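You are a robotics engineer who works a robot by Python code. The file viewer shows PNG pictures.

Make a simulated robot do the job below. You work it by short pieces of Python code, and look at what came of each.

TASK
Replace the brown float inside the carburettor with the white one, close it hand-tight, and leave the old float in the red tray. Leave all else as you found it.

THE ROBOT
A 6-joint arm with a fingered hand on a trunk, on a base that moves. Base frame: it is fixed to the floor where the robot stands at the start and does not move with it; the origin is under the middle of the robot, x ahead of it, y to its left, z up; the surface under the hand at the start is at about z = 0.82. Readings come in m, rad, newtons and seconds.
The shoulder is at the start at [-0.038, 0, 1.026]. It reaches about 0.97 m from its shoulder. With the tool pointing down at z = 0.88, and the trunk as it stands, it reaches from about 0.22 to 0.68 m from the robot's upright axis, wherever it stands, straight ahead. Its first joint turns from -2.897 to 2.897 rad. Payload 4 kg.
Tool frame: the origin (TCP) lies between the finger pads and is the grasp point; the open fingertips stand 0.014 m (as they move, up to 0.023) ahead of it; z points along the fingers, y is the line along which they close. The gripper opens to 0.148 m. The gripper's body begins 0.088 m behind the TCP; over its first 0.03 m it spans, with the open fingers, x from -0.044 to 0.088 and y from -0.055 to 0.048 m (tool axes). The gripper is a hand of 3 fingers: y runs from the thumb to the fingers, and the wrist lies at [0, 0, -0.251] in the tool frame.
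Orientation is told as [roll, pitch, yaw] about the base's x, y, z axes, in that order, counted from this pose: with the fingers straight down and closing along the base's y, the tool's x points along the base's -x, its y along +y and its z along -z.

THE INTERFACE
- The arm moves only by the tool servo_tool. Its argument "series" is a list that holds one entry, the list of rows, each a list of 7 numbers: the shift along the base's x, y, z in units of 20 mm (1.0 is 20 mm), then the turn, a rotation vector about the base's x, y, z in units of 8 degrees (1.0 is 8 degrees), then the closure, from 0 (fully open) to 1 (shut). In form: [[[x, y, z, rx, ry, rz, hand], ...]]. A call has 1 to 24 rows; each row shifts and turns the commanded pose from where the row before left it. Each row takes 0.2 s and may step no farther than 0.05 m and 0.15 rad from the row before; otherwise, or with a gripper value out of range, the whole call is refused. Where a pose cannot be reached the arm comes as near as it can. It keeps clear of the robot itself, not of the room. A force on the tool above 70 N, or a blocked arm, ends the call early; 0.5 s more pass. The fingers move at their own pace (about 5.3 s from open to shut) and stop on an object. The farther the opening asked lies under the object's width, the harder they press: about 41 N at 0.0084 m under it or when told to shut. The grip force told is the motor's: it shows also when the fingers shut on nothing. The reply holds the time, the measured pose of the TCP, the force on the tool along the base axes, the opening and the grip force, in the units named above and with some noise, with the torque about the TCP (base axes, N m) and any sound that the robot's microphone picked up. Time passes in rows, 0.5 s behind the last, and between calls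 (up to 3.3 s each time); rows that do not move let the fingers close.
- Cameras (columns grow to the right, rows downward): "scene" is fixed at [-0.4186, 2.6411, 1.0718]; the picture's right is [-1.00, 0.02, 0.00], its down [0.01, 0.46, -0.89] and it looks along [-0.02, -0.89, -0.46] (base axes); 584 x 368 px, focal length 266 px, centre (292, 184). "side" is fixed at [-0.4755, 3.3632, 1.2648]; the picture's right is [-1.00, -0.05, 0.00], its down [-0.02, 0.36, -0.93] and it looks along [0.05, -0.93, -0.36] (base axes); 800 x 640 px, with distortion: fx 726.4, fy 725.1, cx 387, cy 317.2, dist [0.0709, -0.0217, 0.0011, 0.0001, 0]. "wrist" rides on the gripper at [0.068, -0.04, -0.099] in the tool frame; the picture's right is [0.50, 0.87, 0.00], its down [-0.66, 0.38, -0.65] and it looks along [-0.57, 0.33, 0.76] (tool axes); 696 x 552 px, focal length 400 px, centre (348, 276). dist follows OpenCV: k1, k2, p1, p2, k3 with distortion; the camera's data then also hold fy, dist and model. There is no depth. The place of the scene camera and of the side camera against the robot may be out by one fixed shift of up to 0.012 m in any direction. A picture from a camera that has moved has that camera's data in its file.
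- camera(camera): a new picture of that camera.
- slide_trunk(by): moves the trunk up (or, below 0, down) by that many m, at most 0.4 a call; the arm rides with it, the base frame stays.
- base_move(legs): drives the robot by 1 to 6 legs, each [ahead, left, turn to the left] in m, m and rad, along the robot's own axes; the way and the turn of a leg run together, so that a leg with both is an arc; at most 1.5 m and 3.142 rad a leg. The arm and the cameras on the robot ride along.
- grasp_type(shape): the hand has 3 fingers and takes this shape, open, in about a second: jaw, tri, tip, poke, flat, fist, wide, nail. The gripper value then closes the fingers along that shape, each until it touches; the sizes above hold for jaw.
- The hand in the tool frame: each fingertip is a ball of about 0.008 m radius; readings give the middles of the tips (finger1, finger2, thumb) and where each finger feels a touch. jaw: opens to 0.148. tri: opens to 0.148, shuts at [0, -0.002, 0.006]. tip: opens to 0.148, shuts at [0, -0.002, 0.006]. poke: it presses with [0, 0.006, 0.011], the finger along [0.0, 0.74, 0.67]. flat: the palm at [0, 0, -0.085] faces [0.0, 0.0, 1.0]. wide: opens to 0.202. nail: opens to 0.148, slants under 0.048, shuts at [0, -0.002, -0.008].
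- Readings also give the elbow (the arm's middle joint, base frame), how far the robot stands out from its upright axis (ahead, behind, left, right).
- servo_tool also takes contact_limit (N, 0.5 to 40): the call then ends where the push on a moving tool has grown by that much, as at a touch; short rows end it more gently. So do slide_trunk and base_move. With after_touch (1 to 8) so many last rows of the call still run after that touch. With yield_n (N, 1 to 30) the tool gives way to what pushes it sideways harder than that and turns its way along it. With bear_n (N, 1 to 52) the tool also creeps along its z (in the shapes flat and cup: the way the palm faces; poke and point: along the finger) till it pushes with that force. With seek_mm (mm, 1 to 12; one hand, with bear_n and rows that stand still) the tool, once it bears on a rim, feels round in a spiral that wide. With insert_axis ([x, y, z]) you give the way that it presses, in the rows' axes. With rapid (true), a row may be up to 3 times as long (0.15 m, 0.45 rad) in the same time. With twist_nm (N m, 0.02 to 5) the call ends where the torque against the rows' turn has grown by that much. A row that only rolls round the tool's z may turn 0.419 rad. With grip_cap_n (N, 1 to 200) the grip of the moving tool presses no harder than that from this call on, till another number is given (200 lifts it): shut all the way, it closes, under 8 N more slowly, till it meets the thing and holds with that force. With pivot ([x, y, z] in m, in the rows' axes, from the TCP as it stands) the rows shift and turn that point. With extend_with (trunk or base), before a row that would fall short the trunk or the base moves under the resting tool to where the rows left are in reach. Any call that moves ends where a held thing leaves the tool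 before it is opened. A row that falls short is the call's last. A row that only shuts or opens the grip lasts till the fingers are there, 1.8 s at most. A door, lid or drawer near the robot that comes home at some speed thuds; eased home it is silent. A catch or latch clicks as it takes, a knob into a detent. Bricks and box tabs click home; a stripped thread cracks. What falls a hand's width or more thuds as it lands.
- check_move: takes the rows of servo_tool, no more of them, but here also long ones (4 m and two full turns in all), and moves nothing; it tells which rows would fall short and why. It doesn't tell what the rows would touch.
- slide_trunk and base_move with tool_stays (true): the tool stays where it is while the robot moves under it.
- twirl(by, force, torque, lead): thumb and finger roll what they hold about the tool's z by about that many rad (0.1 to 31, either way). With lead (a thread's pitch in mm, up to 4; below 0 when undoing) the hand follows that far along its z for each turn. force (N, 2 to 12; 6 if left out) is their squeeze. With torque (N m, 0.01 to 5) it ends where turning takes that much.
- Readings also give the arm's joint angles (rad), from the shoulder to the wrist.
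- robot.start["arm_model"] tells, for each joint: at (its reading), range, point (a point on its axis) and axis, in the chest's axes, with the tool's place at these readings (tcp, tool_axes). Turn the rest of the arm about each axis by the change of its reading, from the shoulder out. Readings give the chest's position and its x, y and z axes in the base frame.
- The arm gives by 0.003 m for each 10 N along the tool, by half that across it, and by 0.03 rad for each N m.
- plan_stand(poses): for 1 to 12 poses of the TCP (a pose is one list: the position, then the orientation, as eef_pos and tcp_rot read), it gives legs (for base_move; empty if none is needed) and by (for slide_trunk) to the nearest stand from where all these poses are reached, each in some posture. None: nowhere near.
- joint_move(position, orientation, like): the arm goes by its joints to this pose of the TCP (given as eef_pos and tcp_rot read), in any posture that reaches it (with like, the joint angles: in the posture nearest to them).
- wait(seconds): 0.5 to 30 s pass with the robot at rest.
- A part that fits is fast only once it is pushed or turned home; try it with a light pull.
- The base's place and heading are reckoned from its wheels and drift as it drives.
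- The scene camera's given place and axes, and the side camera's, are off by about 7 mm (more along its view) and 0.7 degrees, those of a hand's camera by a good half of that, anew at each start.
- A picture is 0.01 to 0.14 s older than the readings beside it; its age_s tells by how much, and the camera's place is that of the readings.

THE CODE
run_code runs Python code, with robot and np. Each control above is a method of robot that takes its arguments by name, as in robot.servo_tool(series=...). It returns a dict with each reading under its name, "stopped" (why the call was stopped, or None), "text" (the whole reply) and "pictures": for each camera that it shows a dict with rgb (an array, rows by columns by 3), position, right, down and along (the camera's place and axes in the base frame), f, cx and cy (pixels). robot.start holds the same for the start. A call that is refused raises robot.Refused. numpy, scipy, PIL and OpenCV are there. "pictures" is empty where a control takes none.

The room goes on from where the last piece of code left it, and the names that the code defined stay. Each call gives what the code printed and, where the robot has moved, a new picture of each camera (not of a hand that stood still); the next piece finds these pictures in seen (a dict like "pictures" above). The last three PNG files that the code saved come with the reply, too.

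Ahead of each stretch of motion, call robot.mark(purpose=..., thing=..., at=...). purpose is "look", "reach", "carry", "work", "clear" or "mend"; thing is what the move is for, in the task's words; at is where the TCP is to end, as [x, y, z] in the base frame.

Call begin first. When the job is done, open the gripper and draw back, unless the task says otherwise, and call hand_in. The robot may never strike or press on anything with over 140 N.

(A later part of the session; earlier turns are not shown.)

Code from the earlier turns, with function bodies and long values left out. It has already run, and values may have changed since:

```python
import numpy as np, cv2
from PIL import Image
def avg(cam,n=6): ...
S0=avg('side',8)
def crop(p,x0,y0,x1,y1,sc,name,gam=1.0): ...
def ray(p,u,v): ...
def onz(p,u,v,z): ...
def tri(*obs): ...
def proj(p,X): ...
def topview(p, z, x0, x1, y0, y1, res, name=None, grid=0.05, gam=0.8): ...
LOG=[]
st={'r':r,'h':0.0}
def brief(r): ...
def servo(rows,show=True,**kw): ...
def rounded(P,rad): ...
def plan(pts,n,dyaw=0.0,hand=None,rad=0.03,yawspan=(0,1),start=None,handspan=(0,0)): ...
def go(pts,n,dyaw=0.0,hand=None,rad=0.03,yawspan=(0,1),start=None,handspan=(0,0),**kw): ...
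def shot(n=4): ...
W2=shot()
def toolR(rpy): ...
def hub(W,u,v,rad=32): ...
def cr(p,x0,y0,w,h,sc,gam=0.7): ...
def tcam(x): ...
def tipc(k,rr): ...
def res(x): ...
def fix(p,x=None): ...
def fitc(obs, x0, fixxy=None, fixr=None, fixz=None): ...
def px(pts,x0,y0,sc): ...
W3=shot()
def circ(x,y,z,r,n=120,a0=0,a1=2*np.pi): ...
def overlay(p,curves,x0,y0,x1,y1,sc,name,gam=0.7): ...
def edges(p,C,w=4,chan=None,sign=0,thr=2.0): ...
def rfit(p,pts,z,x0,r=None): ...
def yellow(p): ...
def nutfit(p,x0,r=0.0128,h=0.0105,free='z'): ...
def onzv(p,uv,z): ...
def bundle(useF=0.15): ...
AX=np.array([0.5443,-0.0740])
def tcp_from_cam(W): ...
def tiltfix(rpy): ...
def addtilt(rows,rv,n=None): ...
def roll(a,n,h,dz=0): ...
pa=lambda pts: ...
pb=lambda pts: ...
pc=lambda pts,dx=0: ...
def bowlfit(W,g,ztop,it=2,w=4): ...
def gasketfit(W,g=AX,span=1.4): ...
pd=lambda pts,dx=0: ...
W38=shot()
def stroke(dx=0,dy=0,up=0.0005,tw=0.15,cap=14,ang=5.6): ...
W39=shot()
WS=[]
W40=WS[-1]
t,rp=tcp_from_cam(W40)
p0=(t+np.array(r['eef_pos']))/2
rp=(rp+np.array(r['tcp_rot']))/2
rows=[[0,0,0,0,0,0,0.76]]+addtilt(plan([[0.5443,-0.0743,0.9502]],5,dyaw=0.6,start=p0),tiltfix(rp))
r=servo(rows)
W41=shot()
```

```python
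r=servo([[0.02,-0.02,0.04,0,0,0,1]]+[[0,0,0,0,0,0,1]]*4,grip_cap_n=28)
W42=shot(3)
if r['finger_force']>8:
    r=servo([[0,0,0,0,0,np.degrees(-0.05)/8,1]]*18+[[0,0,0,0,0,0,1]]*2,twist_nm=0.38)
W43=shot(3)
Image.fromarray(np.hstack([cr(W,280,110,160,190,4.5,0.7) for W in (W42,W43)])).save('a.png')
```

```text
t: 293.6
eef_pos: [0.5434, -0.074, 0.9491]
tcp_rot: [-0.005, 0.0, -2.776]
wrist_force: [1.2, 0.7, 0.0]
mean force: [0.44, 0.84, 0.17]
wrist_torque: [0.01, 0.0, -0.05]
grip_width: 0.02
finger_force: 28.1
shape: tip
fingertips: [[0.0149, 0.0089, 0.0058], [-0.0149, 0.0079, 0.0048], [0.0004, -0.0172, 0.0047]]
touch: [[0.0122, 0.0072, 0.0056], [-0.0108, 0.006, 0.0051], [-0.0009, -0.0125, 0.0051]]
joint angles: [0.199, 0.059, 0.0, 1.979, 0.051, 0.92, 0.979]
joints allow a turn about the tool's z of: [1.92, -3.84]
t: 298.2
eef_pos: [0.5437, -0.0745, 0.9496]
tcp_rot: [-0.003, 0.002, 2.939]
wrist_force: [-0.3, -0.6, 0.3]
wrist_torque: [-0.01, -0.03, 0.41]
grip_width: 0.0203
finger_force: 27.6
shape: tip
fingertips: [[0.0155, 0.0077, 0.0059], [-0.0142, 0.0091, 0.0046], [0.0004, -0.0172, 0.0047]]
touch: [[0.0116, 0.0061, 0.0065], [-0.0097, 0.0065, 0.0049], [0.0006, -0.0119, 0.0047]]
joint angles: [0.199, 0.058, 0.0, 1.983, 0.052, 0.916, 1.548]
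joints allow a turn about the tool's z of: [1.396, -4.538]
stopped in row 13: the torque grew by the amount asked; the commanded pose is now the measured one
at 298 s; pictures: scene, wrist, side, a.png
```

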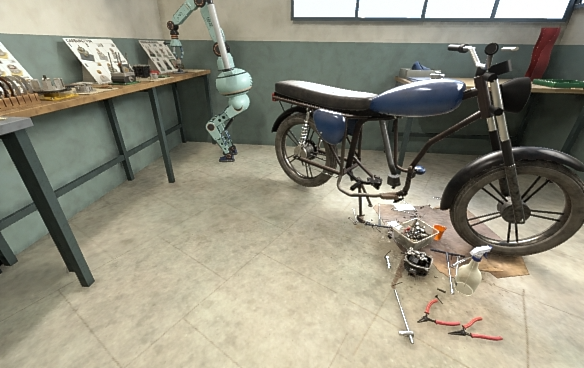

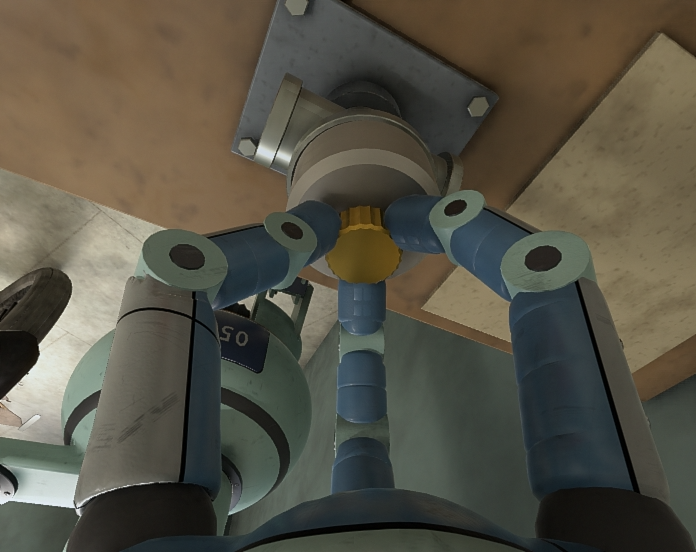

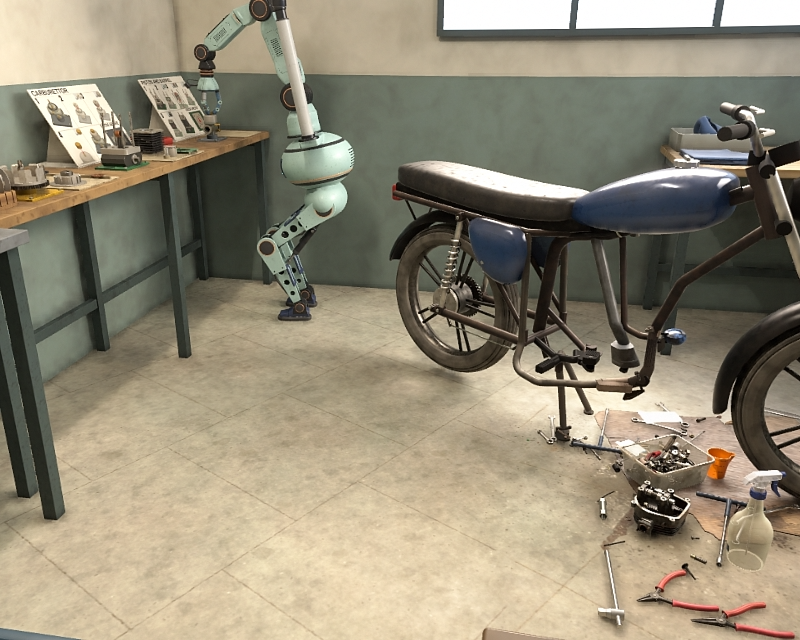

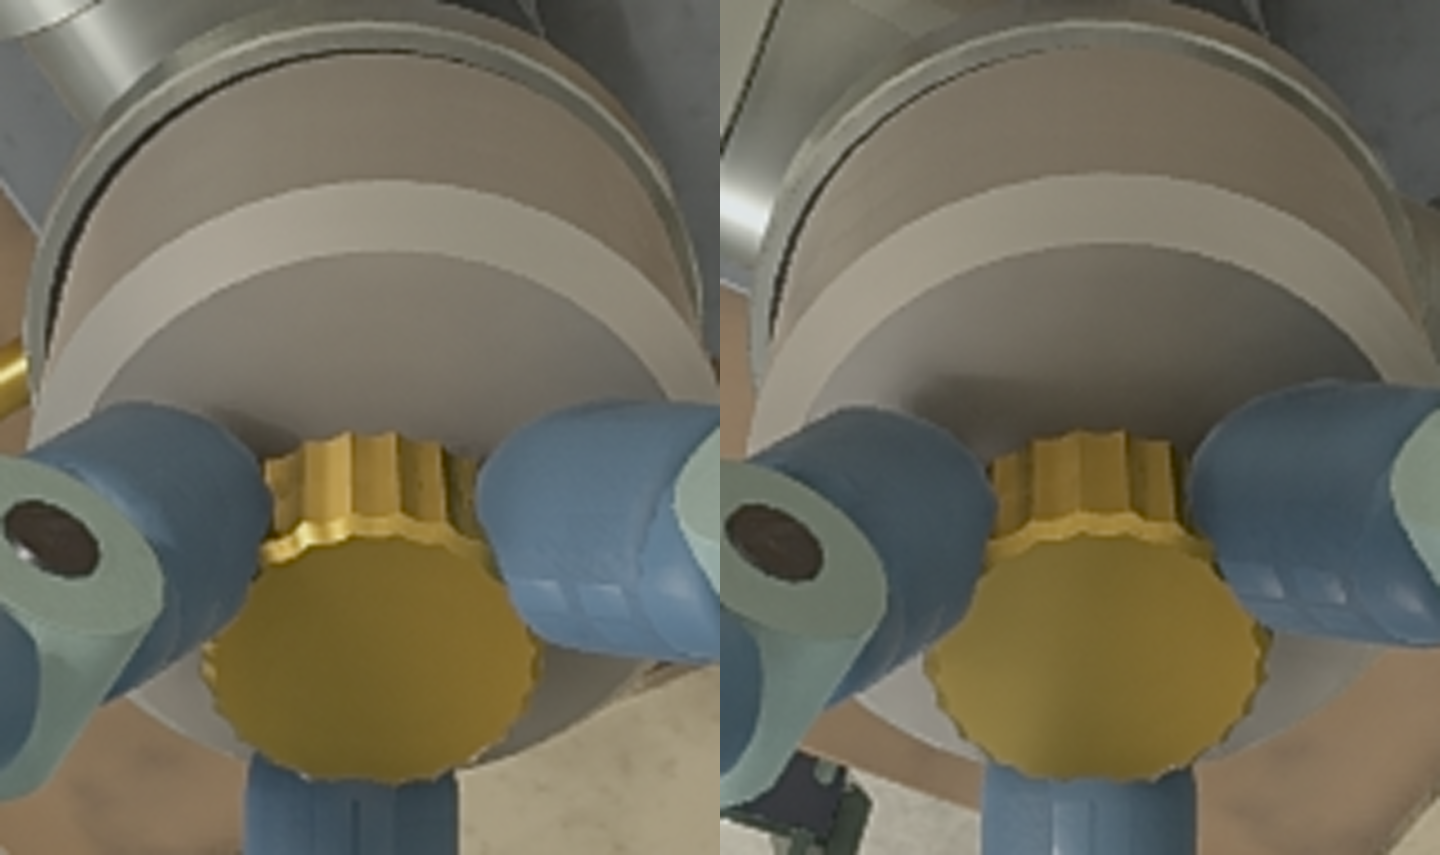

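```python
def unwrap(W,uv,z=0.9485):
    p=fix(W);c=onz(p,*uv,z);a=np.linspace(0,2*np.pi,720,endpoint=False);rr=np.linspace(0.009,0.0165,100)
    P=np.stack([c[0]+np.outer(rr,np.cos(a)),c[1]+np.outer(rr,np.sin(a)),np.full((100,720),z)],-1)
    q=proj(p,P.reshape(-1,3)).reshape(100,720,2).astype(np.float32)
    return cv2.remap(np.asarray(p['rgb'],np.float32),q[...,0]-0.5,q[...,1]-0.5,cv2.INTER_CUBIC),c
tv=[]
for W,uv in ((W3,(360.3,252)),(W41,(365,257.5)),(W42,(362.8,255)),(W43,(363.4,255)),(W40,(362,268.5)),(W2,(342.3,183.3))):
    p=fix(W);c=onz(p,*uv,0.9485)
    a=topview(p,0.9485,c[0]-0.022,c[0]+0.022,c[1]-0.022,c[1]+0.022,0.0001,grid=0,gam=0.7)[:440,:440].copy()
    for k in range(20):
        an=k*np.pi/10;cv2.circle(a,(int(220-105*np.sin(an)),int(220-105*np.cos(an))),1,(255,0,0),-1)
    tv.append(a)
Image.fromarray(np.vstack([np.hstack(tv[:3]),np.hstack(tv[3:])])).save('a.png')
```

```text
at 298 s; pictures: a.png
```

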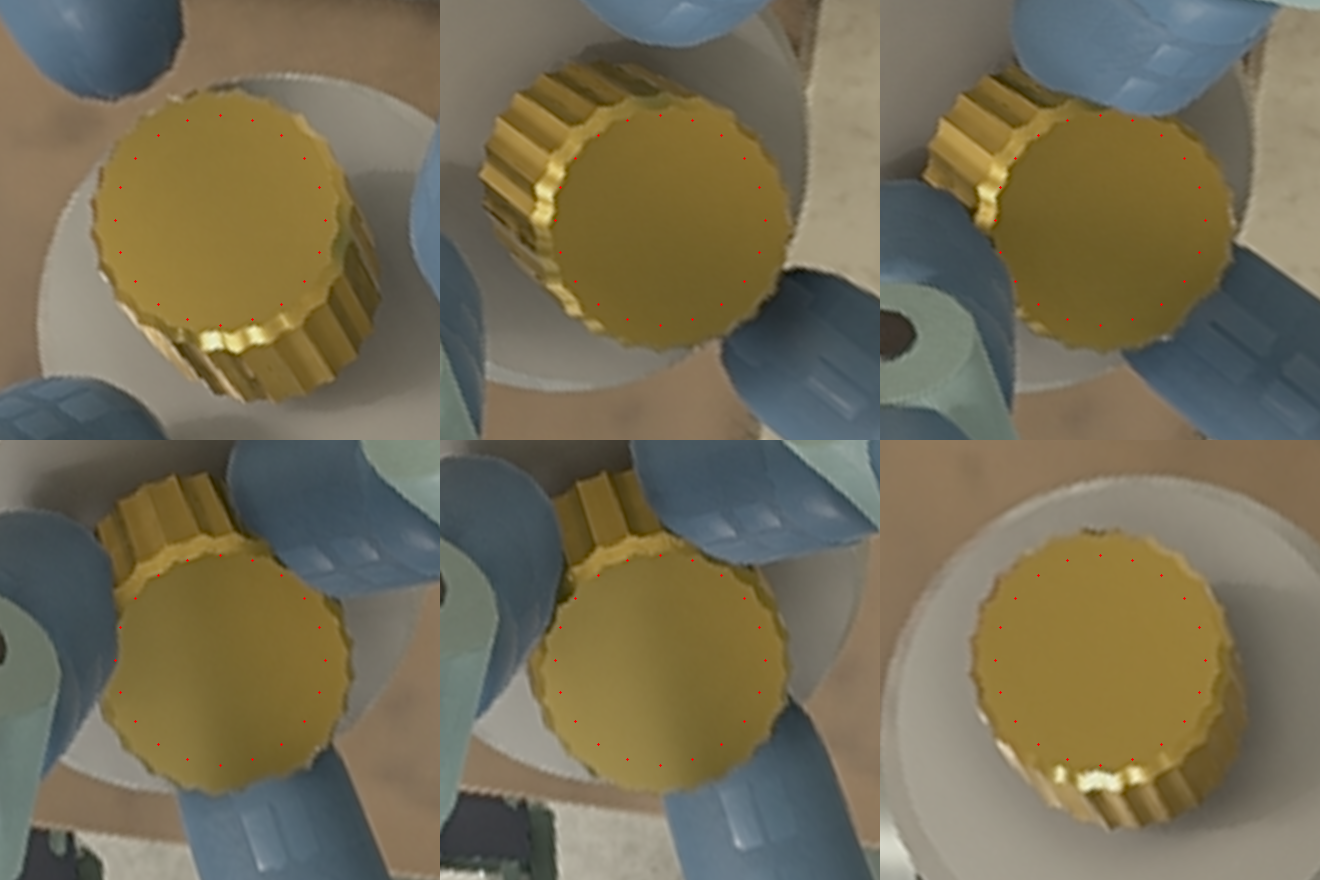

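```python
def phase(W,uv,teeth,dx,sc=4.5):
    p=fix(W);c=onz(p,*uv,0.9485)
    out=[]
    for u,v in px([(a-dx,b) for a,b in teeth],280,110,sc):
        o_,d_=ray(p,u,v);q=o_[:2]-c[:2];A_=d_[:2]@d_[:2];B_=2*q@d_[:2];C_=q@q-0.0132**2
        s_=(-B_-np.sqrt(B_*B_-4*A_*C_))/(2*A_);P=o_+s_*d_
        out.append((round(float(np.degrees(np.arctan2(P[1]-c[1],P[0]-c[0]))%360),1),round(float(P[2]),4)))
    return out,[round(a%15,1) for a,z in out]
cuv=lambda l,r_,v,dx,sc=4.5:(280+((l+r_)/2-dx)/sc,110+v/sc)
print('start',phase(W3,cuv(905,1258,634,720),[(1013,420),(1059,409),(1107,409),(1152,420)],720))
print('W41',phase(W41,cuv(206,556,662,0),[(314,451),(358,440),(405,440),(449,450)],0))
print('W42',phase(W42,cuv(200,545,651,0),[(305,442),(350,432),(395,432),(440,442)],0))
print('W43',phase(W43,cuv(923,1270,651,720),[(1033,439),(1078,430),(1123,431),(1168,441)],720))
print('W40',phase(W40,cuv(1088,1322,476,960,3),[(1182,328),(1212,328)],960,3))
Image.fromarray(np.hstack([cr(W,320,200,88,92,8,0.7) for W in (W42,W43)])).save('a.png')
```

```text
start ([(233.0, 0.9382), (217.6, 0.9382), (202.1, 0.9382), (186.8, 0.9381)], [8.0, 7.6, 7.1, 6.8])
W41 ([(73.7, 0.9387), (59.0, 0.9385), (43.8, 0.9386), (28.9, 0.9385)], [13.7, 14.0, 13.8, 13.9])
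W42 ([(73.7, 0.939), (58.7, 0.939), (44.2, 0.939), (29.1, 0.939)], [13.7, 13.7, 14.2, 14.1])
W43 ([(39.9, 0.9385), (24.9, 0.9386), (10.2, 0.9386), (354.8, 0.9384)], [9.9, 9.9, 10.2, 9.8])
W40 ([(28.5, 0.9378), (13.7, 0.9381)], [13.5, 13.7])
at 298 s; pictures: a.png
```

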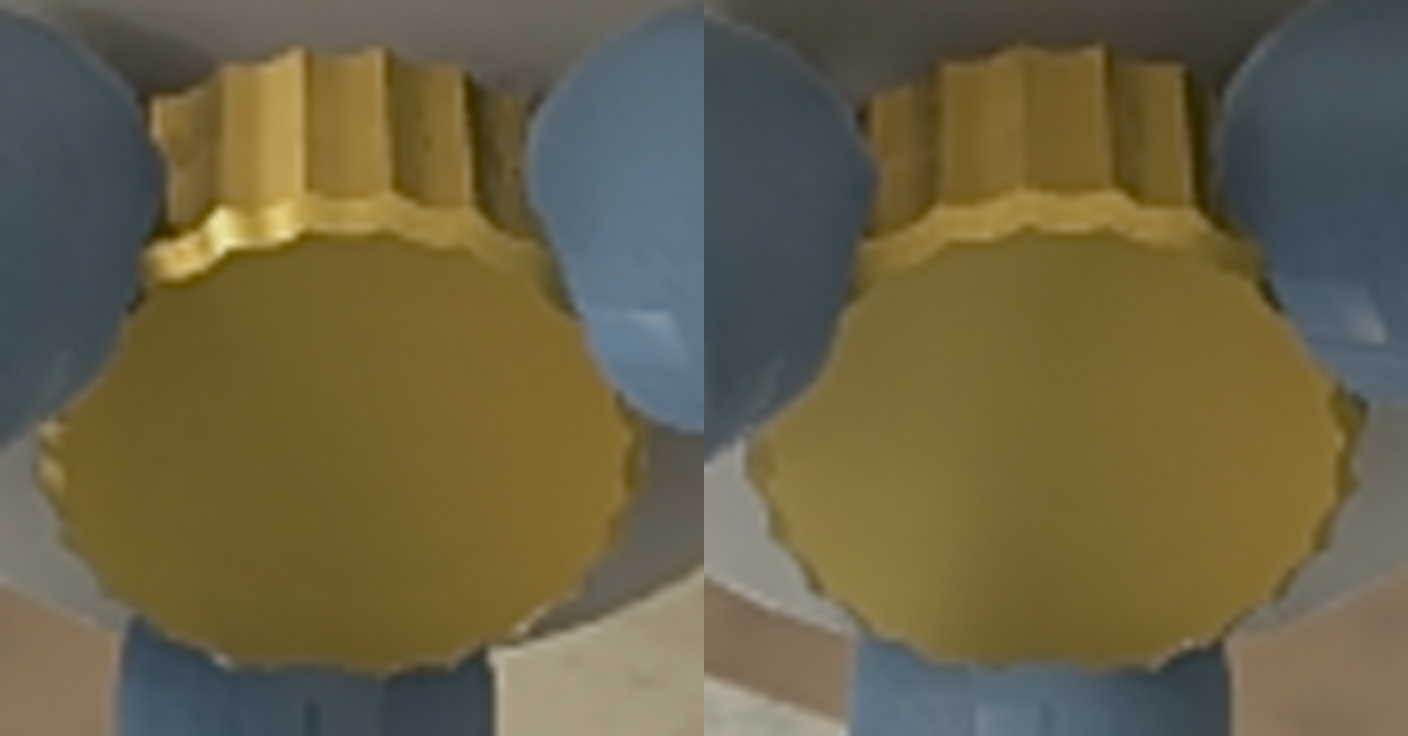

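```python
r=servo([[0,0,0,0,0,np.degrees(-0.04)/8,1]]*14+[[0,0,0,0,0,0,1]]*2,twist_nm=0.17,grip_cap_n=36)
W44=shot(3)
Image.fromarray(np.hstack([cr(W,280,110,160,190,4.5,0.7) for W in (W44,W43)])).save('a.png')
```

```text
t: 300.6
eef_pos: [0.544, -0.0743, 0.9493]
tcp_rot: [-0.002, 0.006, 2.747]
wrist_force: [0.5, -0.7, 0.3]
wrist_torque: [-0.04, -0.03, 0.53]
grip_width: 0.0204
finger_force: 36.1
shape: tip
fingertips: [[0.0155, 0.0077, 0.0059], [-0.0142, 0.0091, 0.0046], [0.0003, -0.0155, 0.0049]]
touch: [[0.0112, 0.007, 0.0058], [-0.0115, 0.006, 0.0047], [0.0012, -0.0119, 0.0047]]
joint angles: [0.195, 0.058, 0.0, 1.984, 0.047, 0.911, 1.745]
joints allow a turn about the tool's z of: [1.222, -4.712]
stopped in row 6: the torque grew by the amount asked; the commanded pose is now the measured one
at 301 s; pictures: scene, wrist, side, a.png
```

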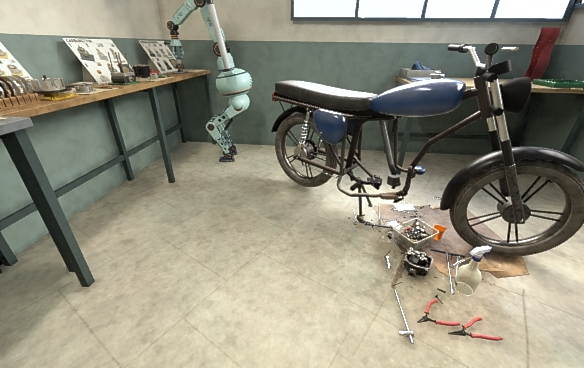

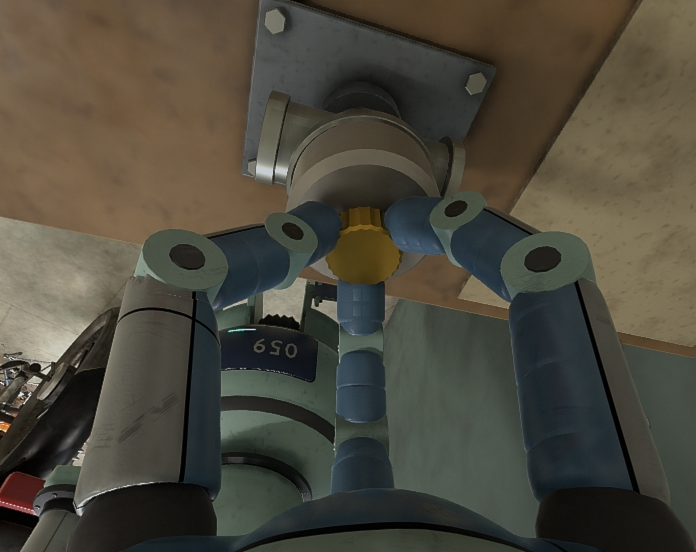

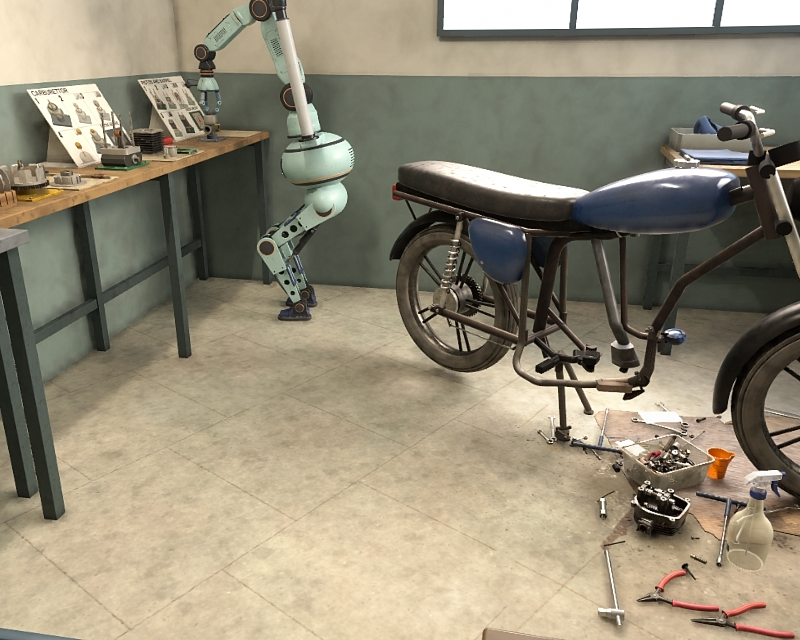

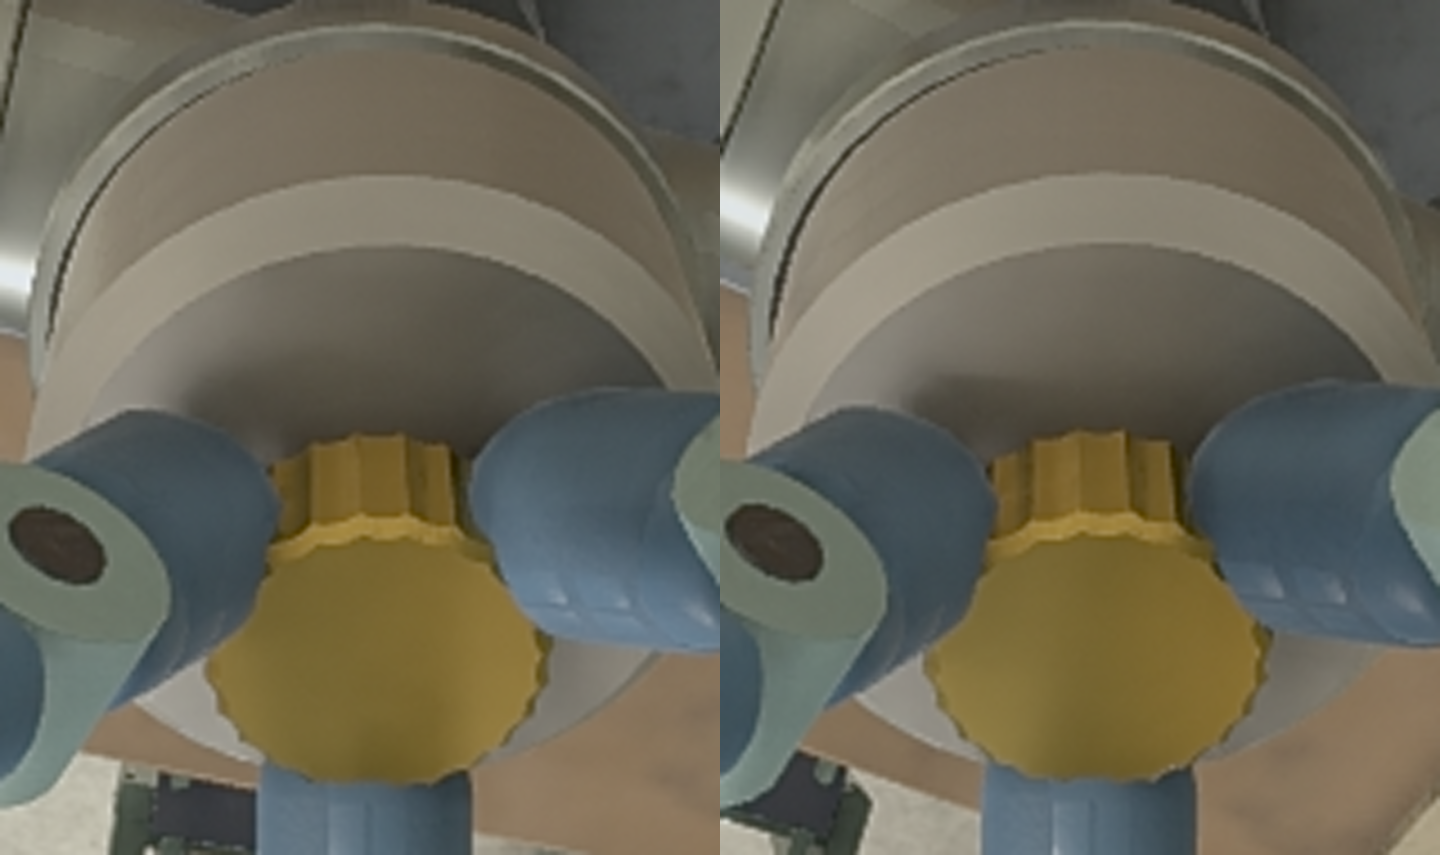

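```python
robot.mark(purpose="clear",thing="closed carburettor",at=[0.50,-0.10,1.06])
r=servo([[0,0,0,0,0,0,0.7]],show=False,grip_cap_n=200);print(r['grip_width'])
W45=shot(3)
r=go([[0.544,-0.0743,1.01],[0.50,-0.10,1.06]],14,hand=0.0,rad=0.04,start=[0.544,-0.0743,0.9495])
S1=avg('side',6)
print([l for q in LOG for l in q['text'].split('\n') if 'sound' in l or 'heard' in l])
print(nutfit(fix(W45),np.r_[AX,0.949]),nutfit(fix(W3),np.r_[AX,0.949]))
Image.fromarray(np.vstack([cr(S,0,60,290,140,4,1) for S in (S0,S1)])).save('a.png')
Image.fromarray(np.hstack([cr(W,280,110,160,190,4.5,0.7) for W in (W45,W3)])).save('b.png')
```

```text
0.0446
t: 304.9
eef_pos: [0.499, -0.1009, 1.0593]
tcp_rot: [-0.005, 0.003, 2.73]
wrist_force: [-0.5, 1.0, 1.2]
wrist_torque: [0.0, 0.01, -0.03]
grip_width: 0.1476
finger_force: 0.0
shape: tip
fingertips: [[0.0707, 0.0411, 0.0061], [-0.0699, 0.0411, 0.0061], [0.0001, -0.082, 0.0063]]
joint angles: [0.312, -0.148, 0.0, 1.908, 0.065, 1.201, 1.653]
joints allow a turn about the tool's z of: [1.222, -4.538]
[]
(array([ 0.5443, -0.074 ,  0.9499]), 0.21, 1.09) (array([ 0.5443, -0.074 ,  0.9491]), 0.35, 0.9)
at 305 s; pictures: scene, wrist, side, a.png, b.png
```

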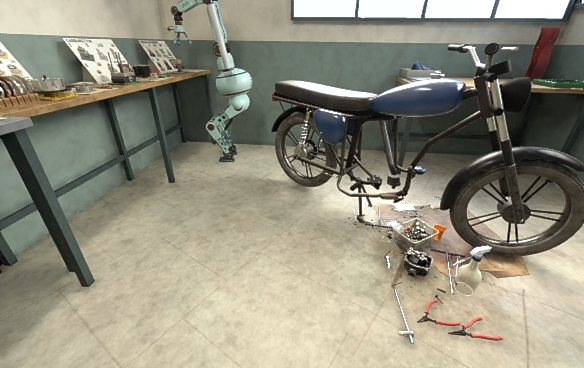

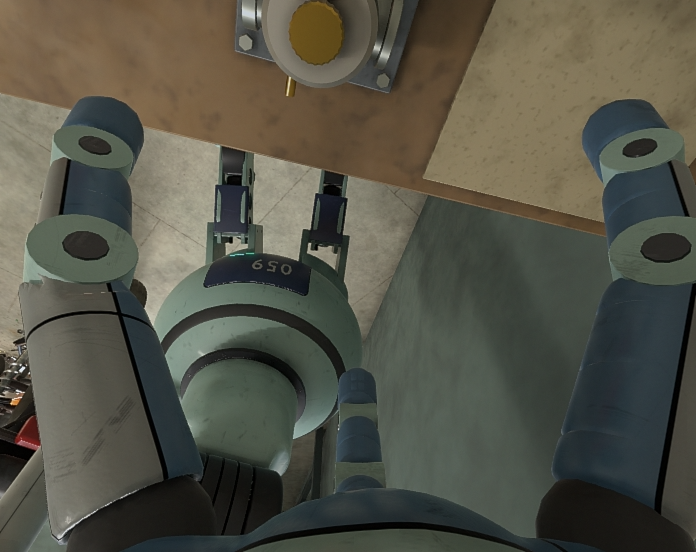

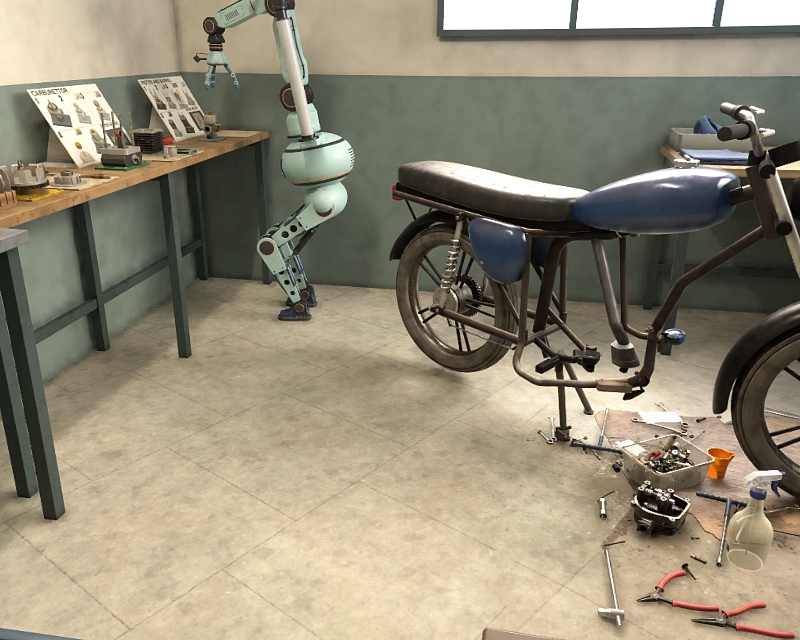

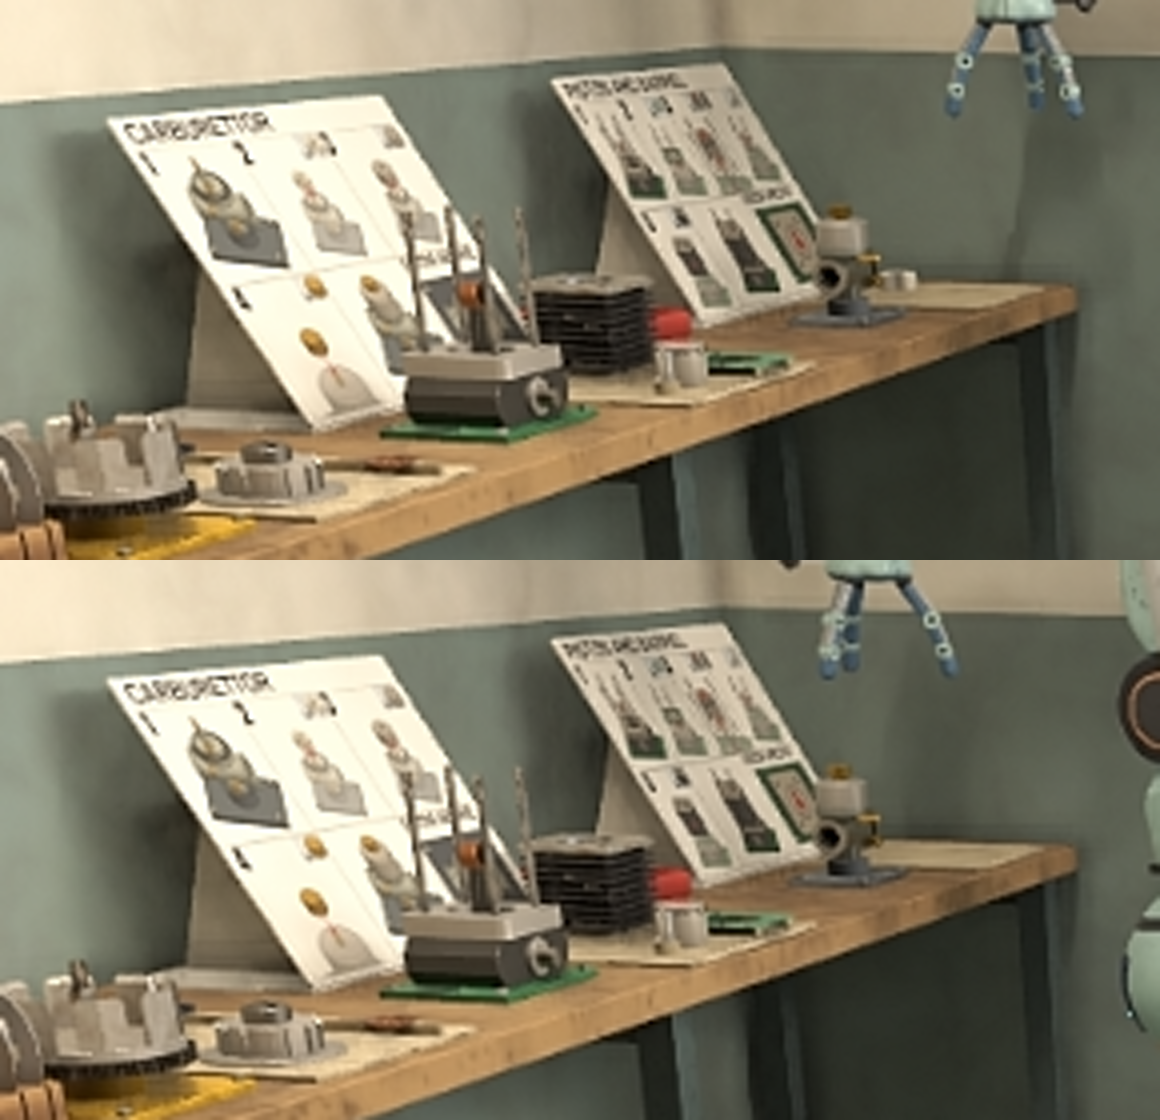

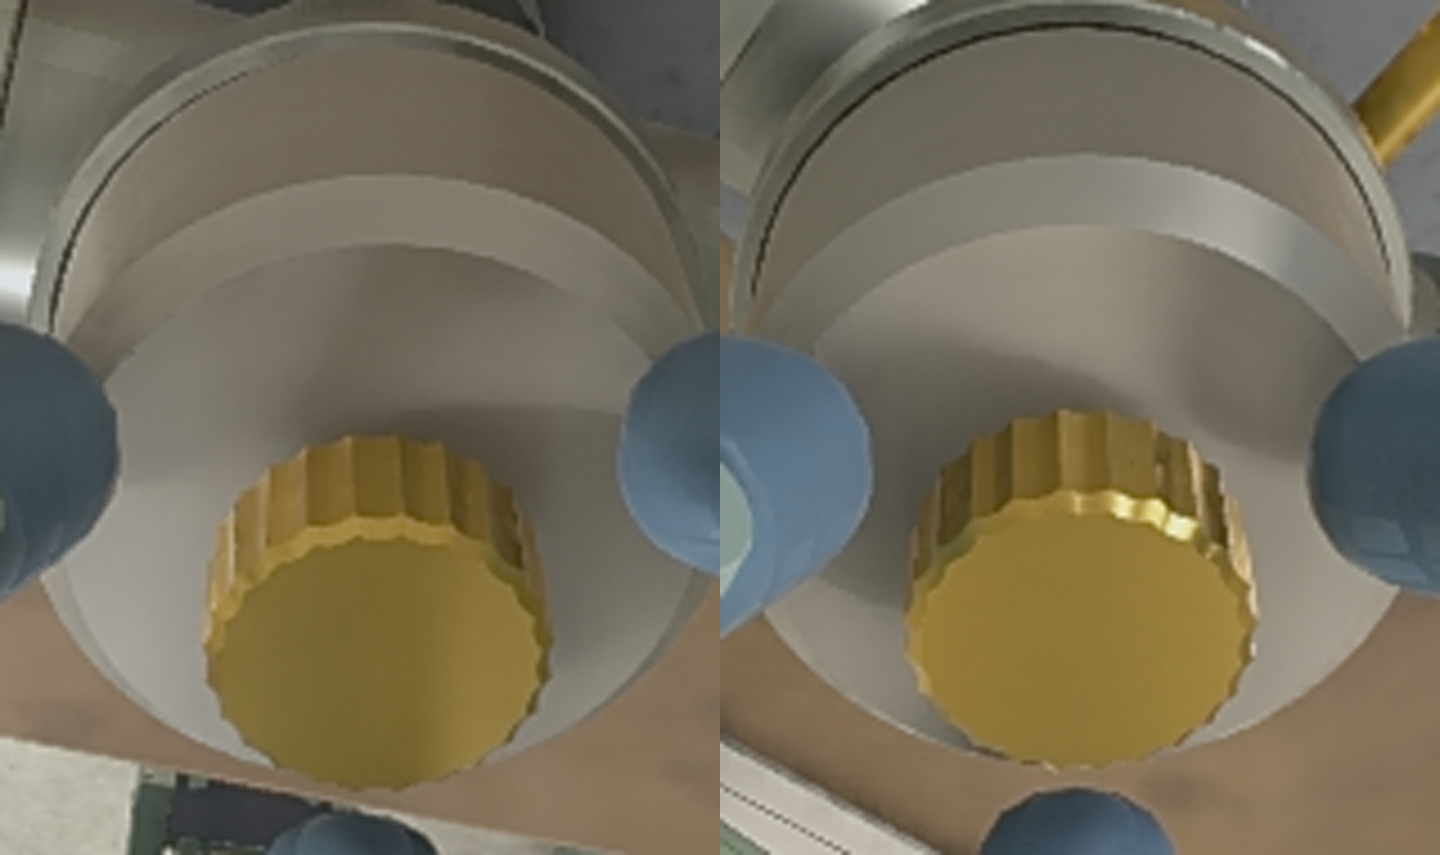

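Request:
hand_in()

```text
Handed in.
```

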